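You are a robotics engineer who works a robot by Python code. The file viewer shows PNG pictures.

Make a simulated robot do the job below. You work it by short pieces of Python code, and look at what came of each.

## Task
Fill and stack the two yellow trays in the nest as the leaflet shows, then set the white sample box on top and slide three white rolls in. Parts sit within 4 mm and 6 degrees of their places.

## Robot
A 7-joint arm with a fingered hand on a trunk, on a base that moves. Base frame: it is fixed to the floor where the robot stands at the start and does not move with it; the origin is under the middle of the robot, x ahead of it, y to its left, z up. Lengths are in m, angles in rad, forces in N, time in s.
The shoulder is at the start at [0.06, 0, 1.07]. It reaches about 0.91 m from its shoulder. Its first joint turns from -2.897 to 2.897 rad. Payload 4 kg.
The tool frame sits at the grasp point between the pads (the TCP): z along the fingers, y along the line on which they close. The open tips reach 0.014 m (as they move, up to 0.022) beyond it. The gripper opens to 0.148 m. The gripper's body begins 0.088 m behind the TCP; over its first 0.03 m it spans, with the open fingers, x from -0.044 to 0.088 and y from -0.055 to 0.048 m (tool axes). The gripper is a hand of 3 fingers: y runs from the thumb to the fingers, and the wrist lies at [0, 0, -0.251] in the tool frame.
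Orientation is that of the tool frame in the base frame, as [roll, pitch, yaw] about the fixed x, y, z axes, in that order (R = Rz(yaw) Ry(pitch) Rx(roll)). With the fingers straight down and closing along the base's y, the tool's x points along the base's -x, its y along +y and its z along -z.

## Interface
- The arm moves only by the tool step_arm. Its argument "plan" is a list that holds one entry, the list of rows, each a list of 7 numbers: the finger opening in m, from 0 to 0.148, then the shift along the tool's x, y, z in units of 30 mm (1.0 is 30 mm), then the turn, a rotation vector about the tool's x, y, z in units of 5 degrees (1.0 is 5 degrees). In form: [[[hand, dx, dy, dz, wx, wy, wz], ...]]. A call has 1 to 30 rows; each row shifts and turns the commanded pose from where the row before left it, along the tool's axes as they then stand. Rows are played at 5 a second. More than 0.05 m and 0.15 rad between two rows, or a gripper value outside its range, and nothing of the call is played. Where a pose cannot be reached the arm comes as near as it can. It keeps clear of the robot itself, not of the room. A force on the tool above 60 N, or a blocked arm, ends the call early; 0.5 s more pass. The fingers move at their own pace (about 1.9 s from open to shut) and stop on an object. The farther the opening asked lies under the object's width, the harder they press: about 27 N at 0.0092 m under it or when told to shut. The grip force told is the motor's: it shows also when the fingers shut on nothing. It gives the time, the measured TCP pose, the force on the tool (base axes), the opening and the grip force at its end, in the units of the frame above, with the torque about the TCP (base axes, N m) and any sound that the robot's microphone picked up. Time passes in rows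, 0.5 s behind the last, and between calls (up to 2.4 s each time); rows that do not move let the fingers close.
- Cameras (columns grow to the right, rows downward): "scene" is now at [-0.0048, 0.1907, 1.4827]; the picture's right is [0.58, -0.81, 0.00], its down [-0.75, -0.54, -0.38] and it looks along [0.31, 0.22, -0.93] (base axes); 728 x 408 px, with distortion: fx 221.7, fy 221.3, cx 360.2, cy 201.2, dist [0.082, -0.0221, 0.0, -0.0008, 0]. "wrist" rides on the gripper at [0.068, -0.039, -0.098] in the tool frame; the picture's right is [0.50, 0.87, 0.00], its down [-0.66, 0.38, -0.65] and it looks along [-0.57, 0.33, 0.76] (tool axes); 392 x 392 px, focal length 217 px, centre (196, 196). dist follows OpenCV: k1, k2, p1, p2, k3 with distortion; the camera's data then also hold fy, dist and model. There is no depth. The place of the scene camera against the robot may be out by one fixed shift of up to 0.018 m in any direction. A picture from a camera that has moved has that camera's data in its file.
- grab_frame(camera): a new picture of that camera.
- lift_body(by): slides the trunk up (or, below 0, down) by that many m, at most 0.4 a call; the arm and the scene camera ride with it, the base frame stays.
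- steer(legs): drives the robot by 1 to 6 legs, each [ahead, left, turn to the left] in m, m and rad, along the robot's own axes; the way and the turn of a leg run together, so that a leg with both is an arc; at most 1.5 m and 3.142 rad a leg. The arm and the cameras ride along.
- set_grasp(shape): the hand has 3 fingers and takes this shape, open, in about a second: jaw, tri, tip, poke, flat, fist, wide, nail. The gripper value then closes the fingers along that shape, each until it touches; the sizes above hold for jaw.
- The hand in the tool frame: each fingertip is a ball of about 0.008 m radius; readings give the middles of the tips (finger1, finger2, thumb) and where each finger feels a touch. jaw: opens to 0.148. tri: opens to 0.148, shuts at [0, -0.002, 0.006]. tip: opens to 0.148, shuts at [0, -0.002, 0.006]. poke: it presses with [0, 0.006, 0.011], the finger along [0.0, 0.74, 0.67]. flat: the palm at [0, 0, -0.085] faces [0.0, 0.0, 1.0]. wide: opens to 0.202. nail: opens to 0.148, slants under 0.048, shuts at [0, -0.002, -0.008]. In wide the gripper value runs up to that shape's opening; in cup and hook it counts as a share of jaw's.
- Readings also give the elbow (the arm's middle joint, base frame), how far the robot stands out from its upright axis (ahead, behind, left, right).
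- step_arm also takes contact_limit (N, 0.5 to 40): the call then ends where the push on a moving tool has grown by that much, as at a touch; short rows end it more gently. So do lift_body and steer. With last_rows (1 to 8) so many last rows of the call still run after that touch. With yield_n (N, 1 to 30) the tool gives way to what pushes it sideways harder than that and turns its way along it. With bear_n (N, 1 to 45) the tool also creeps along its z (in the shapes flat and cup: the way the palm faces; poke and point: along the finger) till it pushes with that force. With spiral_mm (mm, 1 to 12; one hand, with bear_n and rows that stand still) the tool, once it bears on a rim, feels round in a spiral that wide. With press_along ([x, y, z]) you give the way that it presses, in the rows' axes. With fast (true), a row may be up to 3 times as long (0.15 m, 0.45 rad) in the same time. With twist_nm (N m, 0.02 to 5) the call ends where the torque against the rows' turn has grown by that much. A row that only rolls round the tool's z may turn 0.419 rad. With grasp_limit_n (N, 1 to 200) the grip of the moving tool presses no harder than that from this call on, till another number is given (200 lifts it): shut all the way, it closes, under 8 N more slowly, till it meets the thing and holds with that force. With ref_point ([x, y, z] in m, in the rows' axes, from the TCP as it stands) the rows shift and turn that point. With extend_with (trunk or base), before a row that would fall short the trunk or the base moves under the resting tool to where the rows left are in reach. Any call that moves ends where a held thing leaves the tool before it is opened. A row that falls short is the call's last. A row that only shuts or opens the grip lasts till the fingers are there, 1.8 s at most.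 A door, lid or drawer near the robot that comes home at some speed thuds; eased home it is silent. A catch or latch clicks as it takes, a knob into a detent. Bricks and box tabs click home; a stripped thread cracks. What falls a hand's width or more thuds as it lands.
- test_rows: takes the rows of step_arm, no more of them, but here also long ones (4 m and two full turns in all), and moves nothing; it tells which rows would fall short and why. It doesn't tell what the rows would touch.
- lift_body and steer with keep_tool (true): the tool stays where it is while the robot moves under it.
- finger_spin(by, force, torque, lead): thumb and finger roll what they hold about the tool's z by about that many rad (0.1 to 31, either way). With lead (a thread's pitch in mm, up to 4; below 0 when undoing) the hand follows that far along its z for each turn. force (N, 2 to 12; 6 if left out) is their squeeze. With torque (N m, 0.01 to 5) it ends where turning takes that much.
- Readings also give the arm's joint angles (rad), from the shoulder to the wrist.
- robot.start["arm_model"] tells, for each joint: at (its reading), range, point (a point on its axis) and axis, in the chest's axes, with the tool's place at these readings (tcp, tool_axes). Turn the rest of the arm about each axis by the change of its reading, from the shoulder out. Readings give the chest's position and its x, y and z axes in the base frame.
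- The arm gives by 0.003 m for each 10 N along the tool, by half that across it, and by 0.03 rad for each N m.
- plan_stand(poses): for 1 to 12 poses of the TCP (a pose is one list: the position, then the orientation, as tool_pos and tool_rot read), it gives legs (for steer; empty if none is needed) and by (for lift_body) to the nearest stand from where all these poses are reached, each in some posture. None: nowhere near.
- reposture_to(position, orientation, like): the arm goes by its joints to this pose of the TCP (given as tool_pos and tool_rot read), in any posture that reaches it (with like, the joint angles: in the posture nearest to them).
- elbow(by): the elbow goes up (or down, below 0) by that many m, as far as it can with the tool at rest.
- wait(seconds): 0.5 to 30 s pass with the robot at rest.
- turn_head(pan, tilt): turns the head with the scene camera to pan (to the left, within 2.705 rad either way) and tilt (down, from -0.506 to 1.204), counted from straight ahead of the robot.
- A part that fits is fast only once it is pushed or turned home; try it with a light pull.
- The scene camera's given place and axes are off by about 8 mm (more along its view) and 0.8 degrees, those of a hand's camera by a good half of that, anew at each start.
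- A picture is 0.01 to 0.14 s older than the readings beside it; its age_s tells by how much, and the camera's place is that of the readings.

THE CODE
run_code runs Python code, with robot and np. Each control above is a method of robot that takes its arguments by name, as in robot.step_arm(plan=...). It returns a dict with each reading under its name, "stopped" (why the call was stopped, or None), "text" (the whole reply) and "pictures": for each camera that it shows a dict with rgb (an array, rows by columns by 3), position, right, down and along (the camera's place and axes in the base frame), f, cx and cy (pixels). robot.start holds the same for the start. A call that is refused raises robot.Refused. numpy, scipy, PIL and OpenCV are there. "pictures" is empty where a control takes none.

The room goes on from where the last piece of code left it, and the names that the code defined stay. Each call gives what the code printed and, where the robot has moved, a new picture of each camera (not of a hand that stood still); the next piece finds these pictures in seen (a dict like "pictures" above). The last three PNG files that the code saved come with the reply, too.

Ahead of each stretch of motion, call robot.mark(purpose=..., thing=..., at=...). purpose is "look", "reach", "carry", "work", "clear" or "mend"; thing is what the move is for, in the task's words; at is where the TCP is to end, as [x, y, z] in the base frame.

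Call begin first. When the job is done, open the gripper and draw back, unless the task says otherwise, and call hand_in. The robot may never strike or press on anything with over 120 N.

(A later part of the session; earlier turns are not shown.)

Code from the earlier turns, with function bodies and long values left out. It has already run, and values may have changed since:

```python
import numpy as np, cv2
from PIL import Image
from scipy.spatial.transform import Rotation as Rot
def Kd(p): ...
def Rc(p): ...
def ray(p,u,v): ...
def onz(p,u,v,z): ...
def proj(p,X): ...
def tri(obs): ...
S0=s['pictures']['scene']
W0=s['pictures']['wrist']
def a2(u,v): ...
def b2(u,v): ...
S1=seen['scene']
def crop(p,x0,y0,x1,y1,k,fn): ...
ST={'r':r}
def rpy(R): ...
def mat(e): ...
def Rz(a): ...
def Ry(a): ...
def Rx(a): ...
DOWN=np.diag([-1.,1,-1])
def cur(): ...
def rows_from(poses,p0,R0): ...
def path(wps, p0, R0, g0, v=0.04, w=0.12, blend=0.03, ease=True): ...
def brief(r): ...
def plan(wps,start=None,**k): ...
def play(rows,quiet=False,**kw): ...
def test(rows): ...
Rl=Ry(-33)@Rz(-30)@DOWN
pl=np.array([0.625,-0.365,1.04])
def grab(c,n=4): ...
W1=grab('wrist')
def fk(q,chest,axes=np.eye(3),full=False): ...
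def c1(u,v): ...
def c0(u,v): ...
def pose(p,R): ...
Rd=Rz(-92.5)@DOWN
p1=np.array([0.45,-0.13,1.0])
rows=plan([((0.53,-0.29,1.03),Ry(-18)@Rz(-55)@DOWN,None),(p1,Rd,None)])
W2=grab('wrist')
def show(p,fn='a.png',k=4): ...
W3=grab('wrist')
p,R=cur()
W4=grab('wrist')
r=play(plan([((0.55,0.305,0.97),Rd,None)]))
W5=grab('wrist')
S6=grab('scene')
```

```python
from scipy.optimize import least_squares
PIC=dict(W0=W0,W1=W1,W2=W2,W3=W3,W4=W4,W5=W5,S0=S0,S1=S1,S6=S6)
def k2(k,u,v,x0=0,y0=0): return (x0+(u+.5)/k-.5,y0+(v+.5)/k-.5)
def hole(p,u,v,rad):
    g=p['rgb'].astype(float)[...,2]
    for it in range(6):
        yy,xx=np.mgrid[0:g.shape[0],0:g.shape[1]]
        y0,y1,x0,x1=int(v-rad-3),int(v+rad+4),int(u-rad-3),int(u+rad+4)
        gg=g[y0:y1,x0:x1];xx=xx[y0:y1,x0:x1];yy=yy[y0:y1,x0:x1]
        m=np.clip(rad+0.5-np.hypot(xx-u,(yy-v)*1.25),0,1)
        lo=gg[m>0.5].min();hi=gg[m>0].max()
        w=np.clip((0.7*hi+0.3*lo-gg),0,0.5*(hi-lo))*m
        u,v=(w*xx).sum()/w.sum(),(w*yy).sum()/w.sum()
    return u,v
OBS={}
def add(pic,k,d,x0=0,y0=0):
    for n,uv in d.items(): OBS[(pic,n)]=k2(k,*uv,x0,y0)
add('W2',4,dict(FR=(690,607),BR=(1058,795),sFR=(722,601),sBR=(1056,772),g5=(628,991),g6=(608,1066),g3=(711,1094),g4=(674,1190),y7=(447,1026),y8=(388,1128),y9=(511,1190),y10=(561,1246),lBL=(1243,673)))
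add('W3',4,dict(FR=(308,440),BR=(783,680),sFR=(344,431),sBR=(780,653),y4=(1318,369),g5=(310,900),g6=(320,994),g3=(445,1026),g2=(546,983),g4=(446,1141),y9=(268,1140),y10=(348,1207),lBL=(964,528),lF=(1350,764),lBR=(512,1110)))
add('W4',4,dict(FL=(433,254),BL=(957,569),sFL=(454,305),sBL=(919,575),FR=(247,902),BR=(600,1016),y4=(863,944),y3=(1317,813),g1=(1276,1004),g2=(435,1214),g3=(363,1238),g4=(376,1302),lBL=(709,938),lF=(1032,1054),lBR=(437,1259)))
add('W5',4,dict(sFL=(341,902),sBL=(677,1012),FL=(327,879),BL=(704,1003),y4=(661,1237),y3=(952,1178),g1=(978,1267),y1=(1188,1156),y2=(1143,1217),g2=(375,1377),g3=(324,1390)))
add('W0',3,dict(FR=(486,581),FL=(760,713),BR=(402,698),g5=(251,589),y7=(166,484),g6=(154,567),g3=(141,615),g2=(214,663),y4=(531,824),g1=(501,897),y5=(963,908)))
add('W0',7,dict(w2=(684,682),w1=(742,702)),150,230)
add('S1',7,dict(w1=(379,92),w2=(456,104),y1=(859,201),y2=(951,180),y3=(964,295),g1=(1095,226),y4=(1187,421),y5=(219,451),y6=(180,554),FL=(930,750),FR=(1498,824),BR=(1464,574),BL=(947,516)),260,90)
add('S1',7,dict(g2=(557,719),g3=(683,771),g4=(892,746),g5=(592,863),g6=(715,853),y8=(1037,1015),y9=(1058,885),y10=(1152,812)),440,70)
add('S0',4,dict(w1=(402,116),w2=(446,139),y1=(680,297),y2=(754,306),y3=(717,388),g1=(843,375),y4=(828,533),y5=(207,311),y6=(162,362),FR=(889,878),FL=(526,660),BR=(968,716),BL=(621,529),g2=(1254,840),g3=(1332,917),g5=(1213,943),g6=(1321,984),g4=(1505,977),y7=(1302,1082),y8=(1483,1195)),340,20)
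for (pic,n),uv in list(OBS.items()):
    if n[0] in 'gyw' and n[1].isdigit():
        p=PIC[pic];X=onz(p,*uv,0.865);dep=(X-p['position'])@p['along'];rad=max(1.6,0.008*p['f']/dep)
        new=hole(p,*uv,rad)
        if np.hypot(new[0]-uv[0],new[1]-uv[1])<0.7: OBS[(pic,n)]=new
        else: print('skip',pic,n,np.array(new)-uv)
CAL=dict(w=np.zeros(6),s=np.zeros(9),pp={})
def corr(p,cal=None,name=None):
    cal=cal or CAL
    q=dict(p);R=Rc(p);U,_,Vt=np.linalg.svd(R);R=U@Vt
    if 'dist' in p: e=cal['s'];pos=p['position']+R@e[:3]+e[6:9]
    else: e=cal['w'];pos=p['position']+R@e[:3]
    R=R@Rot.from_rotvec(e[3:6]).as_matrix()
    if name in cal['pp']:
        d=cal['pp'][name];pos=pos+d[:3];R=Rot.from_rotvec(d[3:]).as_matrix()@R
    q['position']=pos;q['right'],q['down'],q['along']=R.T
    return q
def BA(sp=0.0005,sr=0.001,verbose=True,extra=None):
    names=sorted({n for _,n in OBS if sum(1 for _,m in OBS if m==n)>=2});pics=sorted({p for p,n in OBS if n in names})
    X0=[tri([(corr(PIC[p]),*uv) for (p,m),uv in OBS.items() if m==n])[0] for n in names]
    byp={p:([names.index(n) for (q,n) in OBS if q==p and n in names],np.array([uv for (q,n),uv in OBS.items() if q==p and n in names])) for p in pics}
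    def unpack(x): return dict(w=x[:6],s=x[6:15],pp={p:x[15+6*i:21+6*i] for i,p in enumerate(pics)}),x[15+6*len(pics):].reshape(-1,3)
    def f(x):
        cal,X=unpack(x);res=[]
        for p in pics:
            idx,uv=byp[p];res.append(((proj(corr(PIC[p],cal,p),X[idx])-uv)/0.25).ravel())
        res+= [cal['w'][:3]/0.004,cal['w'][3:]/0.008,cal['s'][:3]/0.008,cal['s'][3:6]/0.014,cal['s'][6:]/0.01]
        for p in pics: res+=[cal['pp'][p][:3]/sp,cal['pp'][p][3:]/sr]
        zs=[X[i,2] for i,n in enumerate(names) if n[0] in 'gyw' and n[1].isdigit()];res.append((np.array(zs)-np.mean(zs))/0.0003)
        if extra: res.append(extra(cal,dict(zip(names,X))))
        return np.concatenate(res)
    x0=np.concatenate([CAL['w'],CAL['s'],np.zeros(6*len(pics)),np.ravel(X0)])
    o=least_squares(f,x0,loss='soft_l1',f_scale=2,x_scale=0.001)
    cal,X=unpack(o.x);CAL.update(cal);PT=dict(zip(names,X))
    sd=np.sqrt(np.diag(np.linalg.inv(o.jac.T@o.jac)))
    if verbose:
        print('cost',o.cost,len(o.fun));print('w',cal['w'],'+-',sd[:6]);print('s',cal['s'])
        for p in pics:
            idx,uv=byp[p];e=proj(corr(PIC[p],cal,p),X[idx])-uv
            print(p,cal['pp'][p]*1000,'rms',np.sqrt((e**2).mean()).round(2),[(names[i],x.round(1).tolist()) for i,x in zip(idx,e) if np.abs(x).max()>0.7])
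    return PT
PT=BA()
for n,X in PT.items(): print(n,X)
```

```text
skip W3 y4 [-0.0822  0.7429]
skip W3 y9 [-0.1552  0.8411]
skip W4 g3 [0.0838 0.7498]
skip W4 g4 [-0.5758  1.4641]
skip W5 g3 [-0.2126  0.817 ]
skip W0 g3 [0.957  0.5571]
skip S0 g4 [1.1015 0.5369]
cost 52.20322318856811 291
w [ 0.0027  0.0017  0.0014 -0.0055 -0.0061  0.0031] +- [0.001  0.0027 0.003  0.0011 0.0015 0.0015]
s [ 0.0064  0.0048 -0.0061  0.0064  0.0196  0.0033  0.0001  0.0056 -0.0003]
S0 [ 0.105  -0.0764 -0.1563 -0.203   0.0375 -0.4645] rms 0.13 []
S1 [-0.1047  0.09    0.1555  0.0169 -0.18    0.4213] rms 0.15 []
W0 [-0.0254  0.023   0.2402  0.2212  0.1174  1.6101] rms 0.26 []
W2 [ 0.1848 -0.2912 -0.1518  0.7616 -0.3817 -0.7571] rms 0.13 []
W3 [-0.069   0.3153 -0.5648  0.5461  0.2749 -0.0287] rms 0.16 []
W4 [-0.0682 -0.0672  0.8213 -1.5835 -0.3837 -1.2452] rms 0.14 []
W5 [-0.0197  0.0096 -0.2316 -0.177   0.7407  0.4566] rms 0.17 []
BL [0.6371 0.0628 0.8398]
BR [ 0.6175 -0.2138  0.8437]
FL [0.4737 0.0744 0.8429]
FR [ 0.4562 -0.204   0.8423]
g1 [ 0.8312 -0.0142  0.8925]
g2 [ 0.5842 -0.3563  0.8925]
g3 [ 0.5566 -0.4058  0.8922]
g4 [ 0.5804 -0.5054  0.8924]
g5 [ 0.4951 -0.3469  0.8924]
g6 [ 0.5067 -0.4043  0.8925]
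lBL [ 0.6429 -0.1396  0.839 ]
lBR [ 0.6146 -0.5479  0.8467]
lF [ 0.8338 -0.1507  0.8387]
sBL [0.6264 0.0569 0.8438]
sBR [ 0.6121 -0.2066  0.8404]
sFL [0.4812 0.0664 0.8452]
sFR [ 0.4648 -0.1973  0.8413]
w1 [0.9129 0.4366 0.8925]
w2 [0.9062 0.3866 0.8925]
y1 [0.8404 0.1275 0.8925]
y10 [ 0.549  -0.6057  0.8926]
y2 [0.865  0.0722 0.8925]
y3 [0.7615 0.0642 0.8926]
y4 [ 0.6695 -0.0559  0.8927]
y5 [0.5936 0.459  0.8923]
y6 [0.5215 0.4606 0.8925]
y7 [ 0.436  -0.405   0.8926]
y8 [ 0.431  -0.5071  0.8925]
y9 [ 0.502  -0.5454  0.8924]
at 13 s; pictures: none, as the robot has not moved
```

```python
def cropg(p,x0,y0,x1,y1,k,fn,pts=None,lines=None,gam=1.0,grid=True):
    im=p['rgb'] if isinstance(p,dict) else p
    a=np.array(Image.fromarray(im[y0:y1,x0:x1]).resize((int((x1-x0)*k),int((y1-y0)*k)),Image.BICUBIC))
    if gam!=1: a=(255*(a/255.)**gam).astype(np.uint8)
    a=np.ascontiguousarray(a)
    T=lambda uv:(int(round(((uv[0]-x0+.5)*k-.5)*16)),int(round(((uv[1]-y0+.5)*k-.5)*16)))
    for L in (lines or []):
        L=np.array(L)
        if np.abs(L).max()>3000: continue
        for i in range(len(L)-1): cv2.line(a,T(L[i]),T(L[i+1]),(255,0,0),1,cv2.LINE_AA,4)
    for uv in (pts if pts is not None else []):
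        if np.abs(uv).max()<3000: cv2.circle(a,T(uv),3*16,(0,0,255),-1,cv2.LINE_AA,4)
    Image.fromarray(a).save(fn)
cropg(W5,55,0,320,250,6,'a.png')
cropg(W5,180,25,392,260,6,'b.png')
cropg(S1,285,120,385,210,14,'c.png')
```

```text
at 13 s; pictures: a.png, b.png, c.png
```

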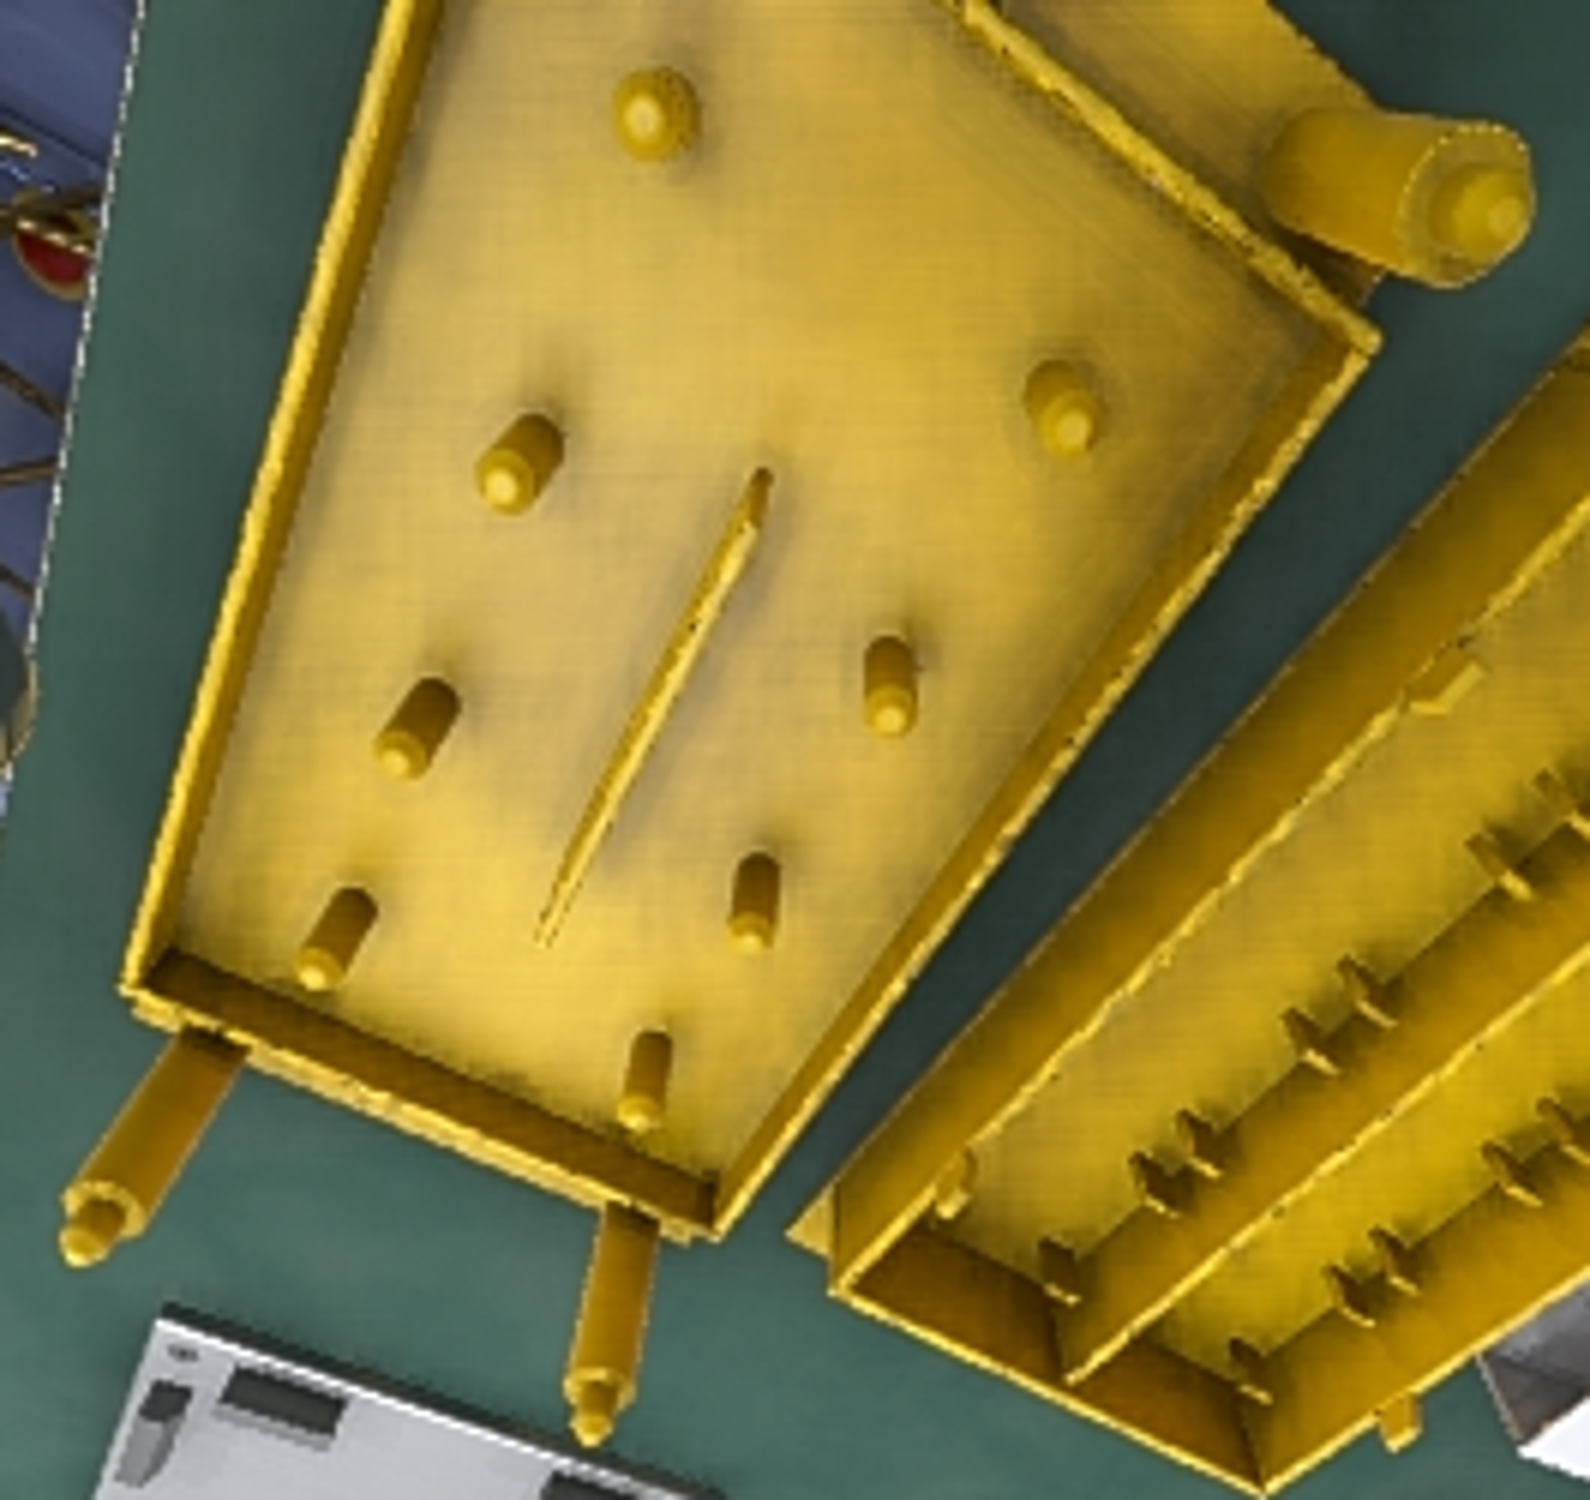

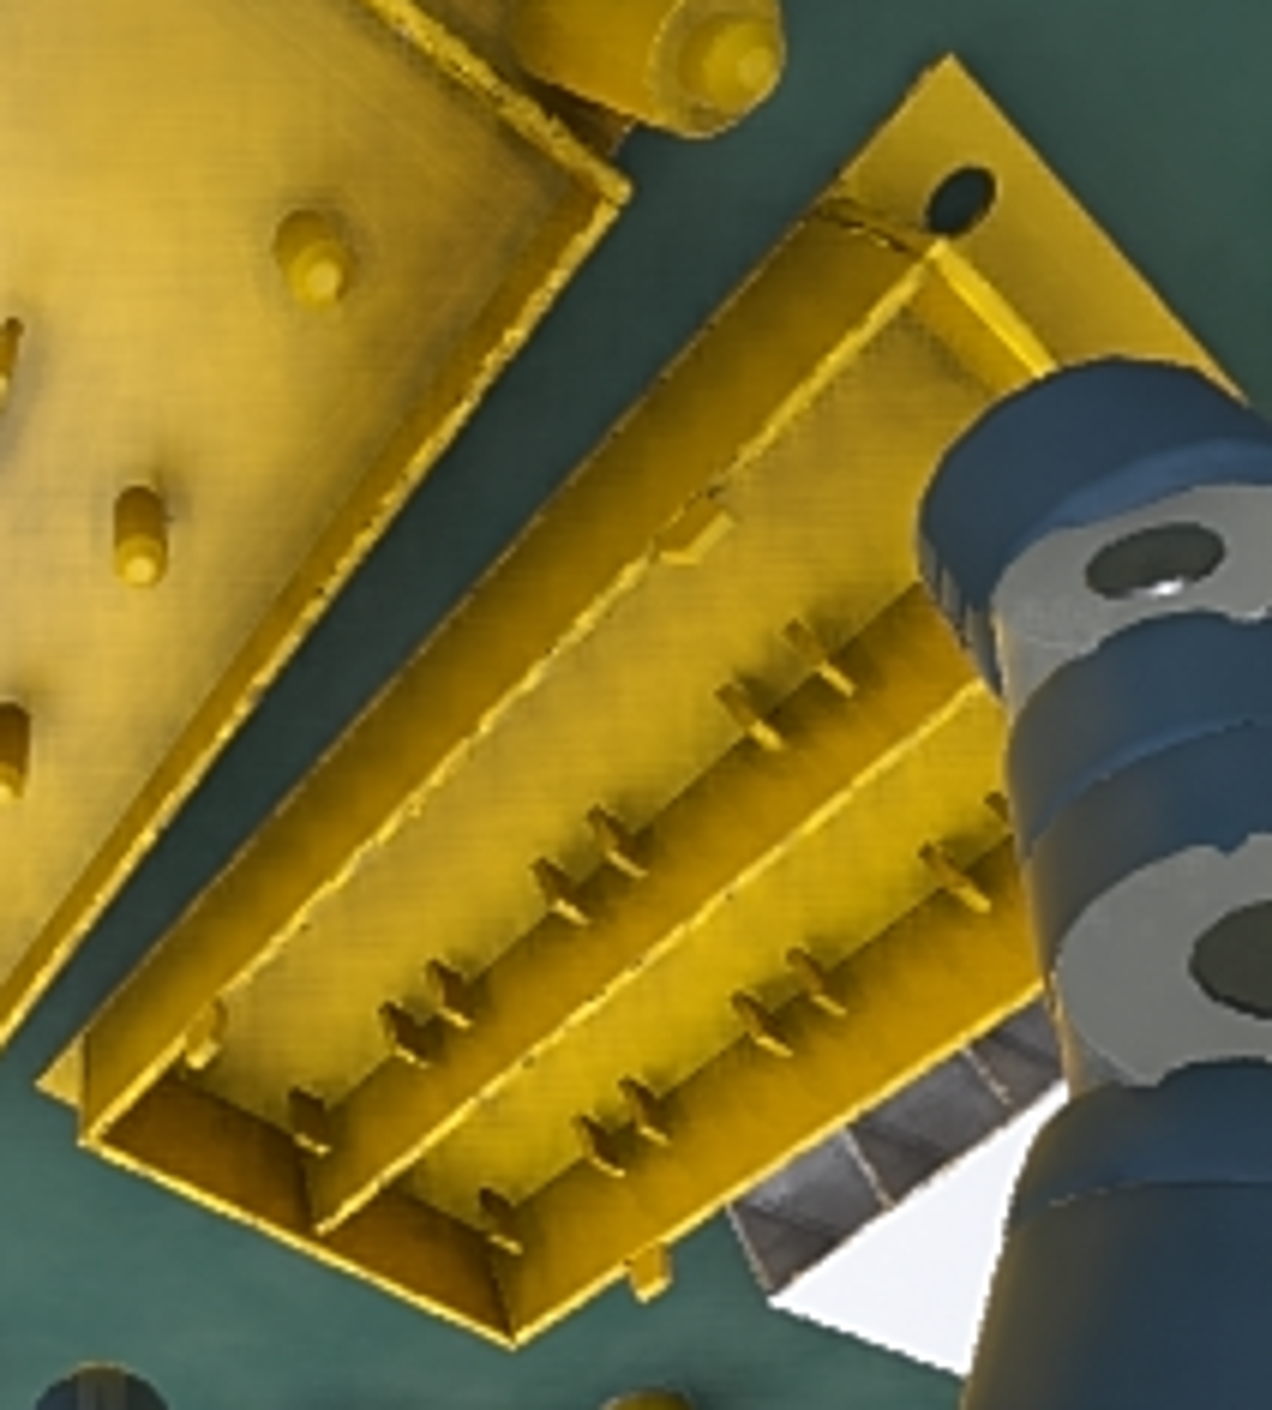

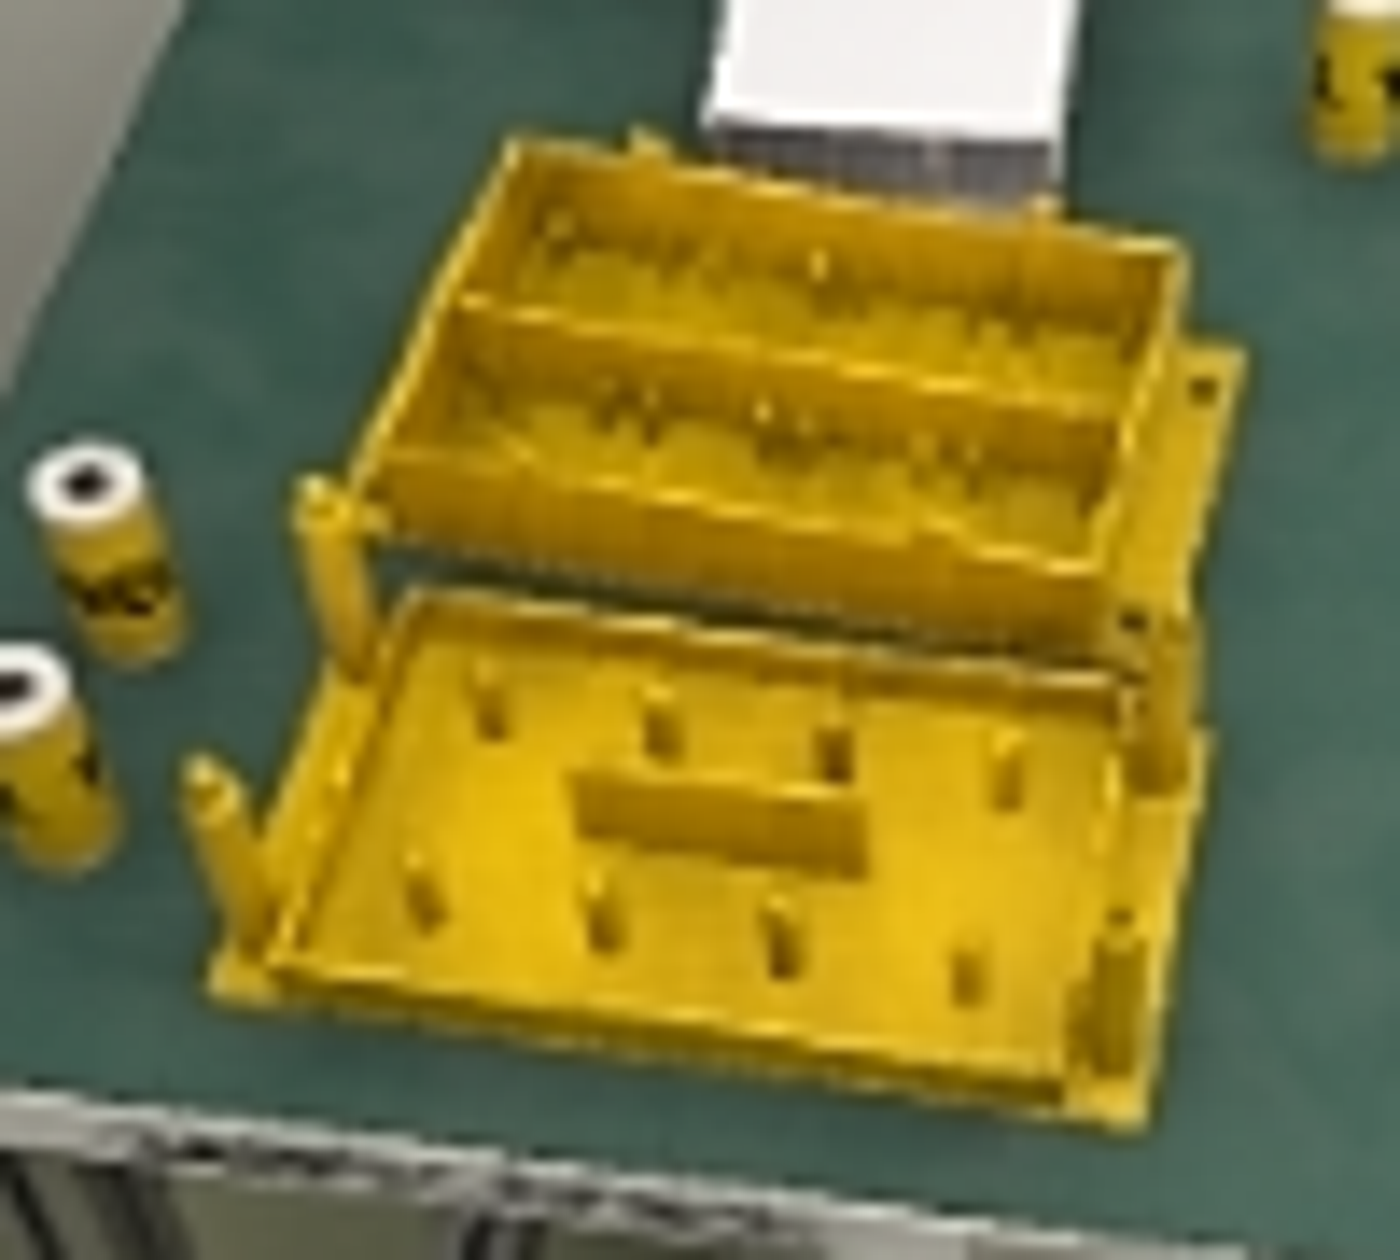

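```python
add('W4',4,dict(pBR=(1044,45),uFR=(1117,122),uhFR=(1203,131),tBR=(1003,140)))
add('W5',6,dict(pBR=(589,1433),uFR=(787,1235),pFR=(79,1252),pBL=(1503,210),urFR=(833,1296),urBR=(1266,1499),tBR=(688,1243)),55,0)
add('W5',6,dict(uFL=(950,54),uhFL=(961,202),urFL=(938,238),bxFR=(768,1300)),180,25)
add('W0',7,dict(uFR=(700,266),uhFR=(691,289),uBR=(514,380),uhBR=(552,370),urBR=(552,464),urBL=(833,566),urFL=(1037,478),tBR=(707,236),tFR=(941,84),bxFR=(572,514),bxFL=(736,556),bxBL=(570,646),pBL=(1144,514)),150,230)
add('S1',14,dict(uBR=(1247,352),uhBR=(1203,388),uhFR=(1133,621),urBR=(1187,243),urBL=(512,140),tBR=(1214,735),tFR=(1146,1128),tFL=(208,992),pBL=(312,490),bxFL=(702,125),bxFR=(1062,140)),285,120)
add('S1',7,dict(bxBL=(558,114),bxBR=(722,124)),260,90)
add('S0',4,dict(bxBL=(509,170),bxBR=(611,213),bxFL=(436,265),bxFR=(545,316),uBR=(567,405),uhBR=(546,412),urBL=(375,254),urBR=(566,366),tFR=(408,624),tFL=(171,471),pBL=(270,336)),340,20)
def extra(cal,X):
    e=cal['w'];return np.array([(e[0]-(-0.0002+0.1*(-e[4])*1.49-0.0001))/0.0005, (np.ptp([X[n][2] for n in ('FL','FR','BL','BR')]))/0.001])
PT=BA(extra=extra)
for n,X in PT.items(): print(n,X)
```

```text
cost 85.17520924587362 389
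w [ 0.001   0.0016  0.0018 -0.0055 -0.0049  0.0033] +- [0.0006 0.0027 0.003  0.0011 0.0013 0.0014]
s [ 0.0062  0.0057 -0.0064  0.0068  0.0179  0.0032  0.0001  0.0036  0.0002]
S0 [ 0.0861 -0.0554 -0.0655  0.0229 -0.2113 -0.1776] rms 0.18 []
S1 [-0.0859  0.0643  0.066  -0.0011  0.1513  0.138 ] rms 0.17 []
W0 [-0.3607  0.1166  0.0891  0.3325  0.8581  2.0977] rms 0.22 []
W2 [ 0.3599 -0.2833 -0.1505  0.6875 -0.4055 -0.5972] rms 0.13 []
W3 [ 0.0538  0.3959 -0.457   0.5305  0.1709 -0.1558] rms 0.17 []
W4 [ 0.25   -0.0787  0.9065 -1.7603 -0.2067 -1.7879] rms 0.13 []
W5 [-0.3096 -0.1431 -0.2004 -0.601   0.5977  0.7761] rms 0.18 []
BL [0.6356 0.0625 0.8409]
BR [ 0.6169 -0.2146  0.8431]
FL [0.4728 0.0736 0.8428]
FR [ 0.4554 -0.2046  0.8421]
bxBL [0.9288 0.3239 0.8752]
bxBR [0.9721 0.2208 0.8468]
bxFL [0.7764 0.3231 0.8761]
bxFR [0.7814 0.2173 0.8733]
g1 [ 0.8301 -0.0149  0.8924]
g2 [ 0.5833 -0.3566  0.8924]
g3 [ 0.5557 -0.406   0.8921]
g4 [ 0.5795 -0.5053  0.8924]
g5 [ 0.4942 -0.3473  0.8924]
g6 [ 0.5058 -0.4045  0.8925]
lBL [ 0.6419 -0.1403  0.839 ]
lBR [ 0.6138 -0.5483  0.8465]
lF [ 0.8326 -0.1512  0.8389]
pBL [0.5817 0.3926 0.9105]
pBR [0.5663 0.1673 0.9103]
sBL [0.6253 0.0561 0.8437]
sBR [ 0.6111 -0.2072  0.8404]
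sFL [0.4803 0.0655 0.845 ]
sFR [ 0.4639 -0.198   0.8411]
tBR [0.584  0.1561 0.8376]
tFL [0.4838 0.4171 0.8184]
tFR [0.4503 0.1648 0.8395]
uBR [0.7355 0.1546 0.8391]
uFR [0.6049 0.1707 0.8382]
uhBR [0.7195 0.1668 0.8379]
uhFR [0.624  0.1788 0.8375]
urBL [0.7598 0.3771 0.8759]
urBR [0.7377 0.1752 0.8749]
urFL [0.6307 0.3936 0.8752]
w1 [0.9125 0.4365 0.8924]
w2 [0.9057 0.3863 0.8924]
y1 [0.8392 0.1268 0.8925]
y10 [ 0.5482 -0.6054  0.8925]
y2 [0.8638 0.0715 0.8925]
y3 [0.7604 0.0634 0.8925]
y4 [ 0.6685 -0.0566  0.8927]
y5 [0.5931 0.4587 0.8923]
y6 [0.5209 0.4602 0.8924]
y7 [ 0.4353 -0.4053  0.8925]
y8 [ 0.4302 -0.5071  0.8924]
y9 [ 0.5012 -0.5453  0.8923]
at 13 s; pictures: none, as the robot has not moved
```

```python
def C(n): return corr(PIC[n],name=n)
ZT=0.836
def T2(pose,X):
    X=np.atleast_2d(np.array(X,float)); return X@Rz(pose[3]).T+np.array(pose[:3])
def fit(model,obs,init,fixed={},verbose=True):
    keys=list(init);x0=np.array([init[k] for k in keys],float)
    def f(x):
        P=dict(fixed);P.update(zip(keys,x));M=model(P)
        return np.concatenate([(proj(p,T2([P['x'],P['y'],P['z'],P['yaw']],M[n]))[0]-uv) for p,n,uv in obs])
    o=least_squares(f,x0,loss='soft_l1',f_scale=0.5,x_scale=[1 if k=='yaw' else 0.01 for k in keys])
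    P=dict(fixed);P.update(zip(keys,o.x))
    if verbose:
        print({k:round(float(v),4) for k,v in P.items()});e=o.fun.reshape(-1,2)
        print('rms',np.sqrt((e**2).mean()).round(2),[(obs[i][1],e[i].round(1).tolist()) for i in range(len(e)) if np.abs(e[i]).max()>0.8])
    return P
SG=dict(FL=(-1,1),FR=(-1,-1),BL=(1,1),BR=(1,-1))
def lower(P):
    M={}
    for rn,sx in (('F',-1),('B',1)):
        for i,k in enumerate((3,1,-1,-3)):
            M[f'pt{rn}{i}']=(sx*P['b'],k*P['a'],P['hp']);M[f'pb{rn}{i}']=(sx*P['b'],k*P['a'],0.002)
    for c,(sx,sy) in SG.items():
        M['p'+c]=(sx*P['px'],sy*P['py'],P['hP']);M['sh'+c]=(sx*P['px'],sy*P['py'],P['hS'])
        M['t'+c]=(sx*P['tx'],sy*P['ty'],0.002);M['r'+c]=(sx*P['tx'],sy*P['ry'],P['hr'])
    M['ribL']=(0,P['rl'],P['hrib']);M['ribR']=(0,-P['rl'],P['hrib']);M['ribL0']=(0,P['rl'],0.002)
    return M
def ob(pic,k,d,x0=0,y0=0): 
    p=C(pic);return [(p,n,np.array(k2(k,*uv,x0,y0))) for n,uv in d.items()]
o=ob('W5',6,dict(ptF0=(644,118),ptF1=(501,487),ptF2=(398,760),ptF3=(315,974),ptB0=(1073,429),ptB1=(888,718),ptB2=(749,936),ptB3=(638,1118),
   pbF1=(535,442),pbF2=(435,703),pbF3=(355,908),pbB0=(1058,397),pbB1=(890,660),pbB2=(757,874),pbB3=(652,1049),
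   pBR=(589,1433),pFR=(79,1252),pBL=(1503,210),shFR=(104,1210),shBR=(600,1390),shBL=(1466,203),rFR=(119,992),rBR=(721,1243),rBL=(1384,343),ribL=(746,531),ribR=(542,944),ribL0=(764,470),tBR=(688,1243)),55,0)
o+=ob('W4',4,dict(pBR=(1044,45),tBR=(1003,140)))
o+=ob('S1',14,dict(tBR=(1214,735),tFR=(1146,1128),tFL=(208,992),pBL=(312,490),ribL=(568,768),ribR=(868,798)),285,120)
o+=ob('W0',7,dict(tBR=(707,236),tFR=(941,84),pBL=(1144,514)),150,230)
PL=fit(lower,o,dict(x=0.525,y=0.283,yaw=-4,a=0.025,b=0.03,hp=0.02,px=0.048,py=0.113,hP=0.075,hS=0.065,tx=0.066,ty=0.124,ry=0.104,hr=0.02,rl=0.04,hrib=0.03),dict(z=ZT))
def upper(P):
    M={}
    for c,(sx,sy) in SG.items():
        M['uh'+c]=(sx*P['px'],sy*P['py'],0.002)
        M['u'+c]=(sx*P['tx'],sy*P['ty'],0.002);M['ur'+c]=(sx*P['tx'],sy*P['ry'],P['hr'])
    M['divR']=(0,-P['ry']+0.002,P['hd'])
    return M
o=[(C(p),n,np.array(uv)) for (p,n),uv in OBS.items() if n[0]=='u']+ob('W5',6,dict(divR=(316,1232)),180,25)
PU=fit(upper,o,dict(x=0.685,y=0.285,yaw=-6,px=0.048,py=0.113,tx=0.066,ty=0.124,ry=0.104,hr=0.04,hd=0.04),dict(z=ZT))
def loc(pic,uv,P,h): 
    X=onz(C(pic),*uv,P['z']+h);return Rz(P['yaw']).T@(X-[P['x'],P['y'],P['z']])
print('cradle feet (front end at floor)')
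for uv in [(793,626),(725,692),(597,811),(540,862),(435,965),(387,1007),(297,1094),(930,848),(797,952),(742,995),(628,1083),(585,1118),(487,1192)]: print(loc('W5',k2(6,*uv,180,25),PU,0.002))
print('cradle tops (back end)')
for uv in [(848,690),(777,746),(641,874),(586,920),(468,1022),(425,1063),(325,1154),(985,908),(790,1054),(622,1172),(518,1251)]: print(loc('W5',k2(6,*uv,180,25),PU,0.014))
print('lugs')
for uv in [(715,537),(680,555),(200,1058),(650,1292)]: print(loc('W5',k2(6,*uv,180,25),PU,0.046))
```

```text
{'z': 0.836, 'x': 0.5267, 'y': 0.2828, 'yaw': -3.882, 'a': 0.0239, 'b': 0.033, 'hp': 0.0282, 'px': 0.0478, 'py': 0.1131, 'hP': 0.0739, 'hS': 0.0632, 'tx': 0.0657, 'ty': 0.1226, 'ry': 0.1019, 'hr': 0.0201, 'rl': 0.039, 'hrib': 0.0362}
rms 0.39 [('pbB0', [-1.1, -1.1]), ('pbB3', [0.4, -0.9]), ('pBR', [-0.0, 1.5]), ('tFR', [-0.9, 0.3])]
{'z': 0.836, 'x': 0.6849, 'y': 0.2846, 'yaw': -6.8497, 'px': 0.048, 'py': 0.1126, 'tx': 0.0658, 'ty': 0.1226, 'ry': 0.1023, 'hr': 0.0385, 'hd': 0.0332}
rms 0.27 [('urFL', [0.8, 0.2])]
cradle feet (front end at floor)
[-0.0118  0.0556  0.002 ]
[-0.0115  0.0399  0.002 ]
[-0.0116  0.0078  0.002 ]
[-0.012  -0.0076  0.002 ]
[-0.0111 -0.0406  0.002 ]
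[-0.0117 -0.056   0.002 ]
[-0.0111 -0.0895  0.002 ]
[0.0532 0.0407 0.002 ]
[0.0534 0.0076 0.002 ]
[ 0.0535 -0.0074  0.002 ]
[ 0.0535 -0.0412  0.002 ]
[ 0.054  -0.0554  0.002 ]
[ 0.0535 -0.0891  0.002 ]
cradle tops (back end)
[-0.0016  0.0542  0.014 ]
[-0.0028  0.0397  0.014 ]
[-0.0013  0.0057  0.014 ]
[-0.0018 -0.0085  0.014 ]
[-0.0022 -0.0427  0.014 ]
[-0.0015 -0.0572  0.014 ]
[-0.0009 -0.0932  0.014 ]
[0.064  0.0397 0.014 ]
[ 0.0651 -0.0087  0.014 ]
[ 0.064  -0.0569  0.014 ]
[ 0.065 -0.093  0.014]
lugs
[-0.0633  0.0605  0.046 ]
[-0.0654  0.056   0.046 ]
[-0.0639 -0.0626  0.046 ]
[ 0.0662 -0.0628  0.046 ]
at 13 s; pictures: none, as the robot has not moved
```

```python
def nest(P):
    M={}
    for c,(sx,sy) in SG.items():
        M[c]=(sx*P['nx'],sy*P['ny'],0);M['s'+c]=(sx*P['sx'],sy*P['sy'],P['hs'])
    return M
o=[(C(p),n,np.array(uv)) for (p,n),uv in OBS.items() if n in SG or (n[0]=='s' and n[1:] in SG)]
PN=fit(nest,o,dict(x=0.545,y=-0.07,z=0.842,yaw=-3.7,nx=0.081,ny=0.139,sx=0.073,sy=0.131,hs=0.0005))
for n in ['W0','W1','W2','W3','W4','W5']:
    W=PIC[n];p,R=W['tool'];rr=W.get('r')
    print(n,W['position'],R.T@(W['position']-p),Rot.from_matrix(R.T@Rc(W)).as_rotvec())
    if rr:
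        pf,Rf=fk(rr['joint angles'],rr['chest position'],rr['chest axes']);print('   fk',Rf.T@(W['position']-pf),Rot.from_matrix(Rf.T@Rc(W)).as_rotvec())
for a,b,tg,Rt in [('W0','W1',pl,Rl),('W1','W2',p1,Rd),('W3','W4',(0.565,0.08,0.99),Rd),('W4','W5',(0.55,0.305,0.97),Rd)]:
    pa,Ra=PIC[a]['tool'];dp=Ra.T@(np.array(tg)-pa);dR=Ra.T@Rt
    Rm=Rot.from_rotvec(np.mean([Rot.from_matrix(PIC[n]['tool'][1].T@Rc(PIC[n])).as_rotvec() for n in ['W0','W1','W2','W3','W4','W5']],0)).as_matrix()
    tm=np.array([0.068,-0.0385,-0.0992])
    Ta=Rc(PIC[a])@Rm.T;Pa=PIC[a]['position']-Ta@tm;Tb=Rc(PIC[b])@Rm.T;Pb=PIC[b]['position']-Tb@tm
    print(a,b,'cam-based miss',Pb-(Pa+Ta@dp),Rot.from_matrix(Tb@(Ta@dR).T).as_rotvec(),' vs target',Pb-tg,Rot.from_matrix(Tb@Rt.T).as_rotvec())
# blocks of the nest
print([loc('W3',k2(4,*uv),PN,0) for uv in [(403,289),(395,436),(495,486),(679,581),(756,624),(843,538)]])
```

```text
{'x': 0.5449, 'y': -0.0706, 'z': 0.8425, 'yaw': -3.5461, 'nx': 0.0811, 'ny': 0.1393, 'sx': 0.073, 'sy': 0.131, 'hs': 0.0006}
rms 0.32 [('BL', [-0.4, 0.9])]
W0 [ 0.1402 -0.2959  1.2131] [ 0.0655 -0.0372 -0.1   ] [-0.6442 -0.3724  1.0013]
W1 [ 0.5092 -0.3629  1.0811] [ 0.0667 -0.0379 -0.0987] [-0.6467 -0.3714  0.9996]
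W2 [ 0.4135 -0.058   1.0989] [ 0.0695 -0.0383 -0.0994] [-0.6449 -0.3734  0.9994]
   fk [ 0.0696 -0.0395 -0.0991] [-0.6454 -0.3748  1.0006]
W3 [ 0.5338 -0.0587  1.0998] [ 0.0697 -0.0393 -0.0993] [-0.648  -0.3712  1.0001]
   fk [ 0.0711 -0.0389 -0.0992] [-0.6469 -0.3725  1.0012]
W4 [0.5263 0.1528 1.0875] [ 0.071  -0.0396 -0.0989] [-0.6468 -0.3705  0.9988]
   fk [ 0.0705 -0.0399 -0.0972] [-0.647  -0.3717  0.9993]
W5 [0.5177 0.3763 1.0717] [ 0.0695 -0.0372 -0.0988] [-0.6459 -0.3731  1.0016]
   fk [ 0.0704 -0.0387 -0.0988] [-0.645  -0.3726  0.9997]
W0 W1 cam-based miss [ 0.0013  0.0011 -0.0006] [0.0014 0.0041 0.002 ]  vs target [ 0.0036  0.0015 -0.0001] [-0.      0.0049  0.0007]
W1 W2 cam-based miss [-0.0018  0.0024 -0.0004] [-0.0028 -0.0025  0.002 ]  vs target [-0.0005  0.0022  0.    ] [-0.0028 -0.0027  0.003 ]
W3 W4 cam-based miss [-0.0017  0.0017 -0.0016] [ 0.0006 -0.0036  0.0052]  vs target [-0.0023  0.0034 -0.0015] [ 0.0003 -0.0055  0.0056]
W4 W5 cam-based miss [ 0.0034 -0.0014  0.0024] [ 0.0013  0.0066 -0.0067]  vs target [0.0023 0.0017 0.0022] [ 0.0018  0.0057 -0.0049]
[array([-0.0677, -0.0859,  0.    ]), array([-0.0597, -0.1251,  0.    ]), array([-0.03  , -0.1246,  0.    ]), array([ 0.0316, -0.1245,  0.    ]), array([ 0.061 , -0.1255,  0.    ]), array([ 0.0691, -0.0846,  0.    ])]
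at 13 s; pictures: none, as the robot has not moved
```

```python
def orth(R):
    U,_,Vt=np.linalg.svd(R);return U@Vt
RM=Rot.from_rotvec(np.mean([Rot.from_matrix(PIC[n]['tool'][1].T@Rc(PIC[n])).as_rotvec() for n in ['W0','W1','W2','W3','W4','W5']],0)).as_matrix()
TM=np.array([0.068,-0.0393,-0.098])
def toolof(W):
    R=orth(Rc(W))@RM.T;return W['position']-R@TM,R
def meas():
    r=ST['r']
    W=r['pictures'].get('wrist') if r.get('pictures') else None
    if W is None: W=robot.grab_frame(camera='wrist')['pictures']['wrist']
    return toolof(W)
def apply_rows(pose,rows):
    p,R=pose
    for x in rows:
        p=p+R@np.array(x[1:4])*0.03;R=R@Rot.from_rotvec(np.array(x[4:7])*np.radians(5)).as_matrix()
    return p,R
p,R=toolof(W5)
ST['cmd']=(p-np.array([1.7,-0.4,1.1])*1e-3,Rot.from_rotvec(-np.array([1.1,3.2,-2.7])*1e-3).as_matrix()@R)
def plan(wps,start=None,**k):
    p0,R0=ST['cmd'] if start is None else start
    return rows_from(path(wps,p0,R0,ST['g'],**k),p0,R0)
def brief(r):
    p,R=meas();pc,Rcm=ST['cmd']
    print('t',r['time_s'],'stop',r['stopped'],'| pos',p,'err mm',((p-pc)*1000).round(1),'mrad',(Rot.from_matrix(R@Rcm.T).as_rotvec()*1000).round(0),'rd',((np.array(r['tool_pos'])-p)*1000).round(1),'F',r['contact_force'],'T',r['ft_torque'],'w',r['gripper_width'],'gf',r['grasp_force'],'q',r['joint angles'])
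    for l in r['text'].split('\n'):
        if l.split(':')[0] not in ['time_s','stopped','tool_pos','tool_rot','contact_force','ft_torque','gripper_width','grasp_force','joint angles','elbow','shape','trunk travel left (down, up)','robot x, y, heading','stands out','chest position','chest axes','head pan, tilt',"joints allow a turn about the tool's z of"]: print('  >',l)
def play(rows,quiet=False,**kw):
    for i in range(0,len(rows),30):
        r=robot.step_arm(plan=[rows[i:i+30]],**kw); ST['r']=r; ST['g']=rows[i:i+30][-1][0]
        ST['cmd']=apply_rows(ST['cmd'],rows[i:i+30])
        if r['stopped']: break
    if not quiet: brief(r)
    if r['stopped'] or any(k in kw for k in ('bear_n','yield_n')): ST['cmd']=meas()
    return r
def snap(name,k=4,fn='a.png'):
    W=grab('wrist');W['r']=ST['r'];PIC[name]=W
    if fn: show(W,fn,k)
    return W
Rt=Rz(-90+PL['yaw'])@DOWN
pg=T2([PL['x'],PL['y'],ZT,PL['yaw']],(0.0032,0,0.029))[0]
print(pg)
robot.mark(purpose="reach",thing="lower yellow tray",at=pg.tolist())
r=play(plan([(pg+[0,0,0.05],Rt,0.045),(pg,Rt,0.03)],v=0.018))
W=snap('W6')
S7=grab('scene');cropg(S7,270,90,390,240,8,'b.png')
```

```text
[0.5299 0.2826 0.865 ]
t 15.6 stop None | pos [0.5312 0.2817 0.8645] err mm [ 1.3 -0.9 -0.5] mrad [-1. -1. -3.] rd [-1.3 -2.8 -0.6] F [0.2, -0.3, -0.1] T [0.0, -0.01, 0.0] w 0.0392 gf 10.2 q [-1.515, 1.004, -1.216, 1.871, 1.075, 1.115, -0.063]
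  > fingertips: [[0.0224, 0.0132, 0.0063], [-0.0216, 0.0132, 0.0069], [0.0008, -0.0295, 0.0062]]
at 16 s; pictures: scene, wrist, a.png, b.png
```

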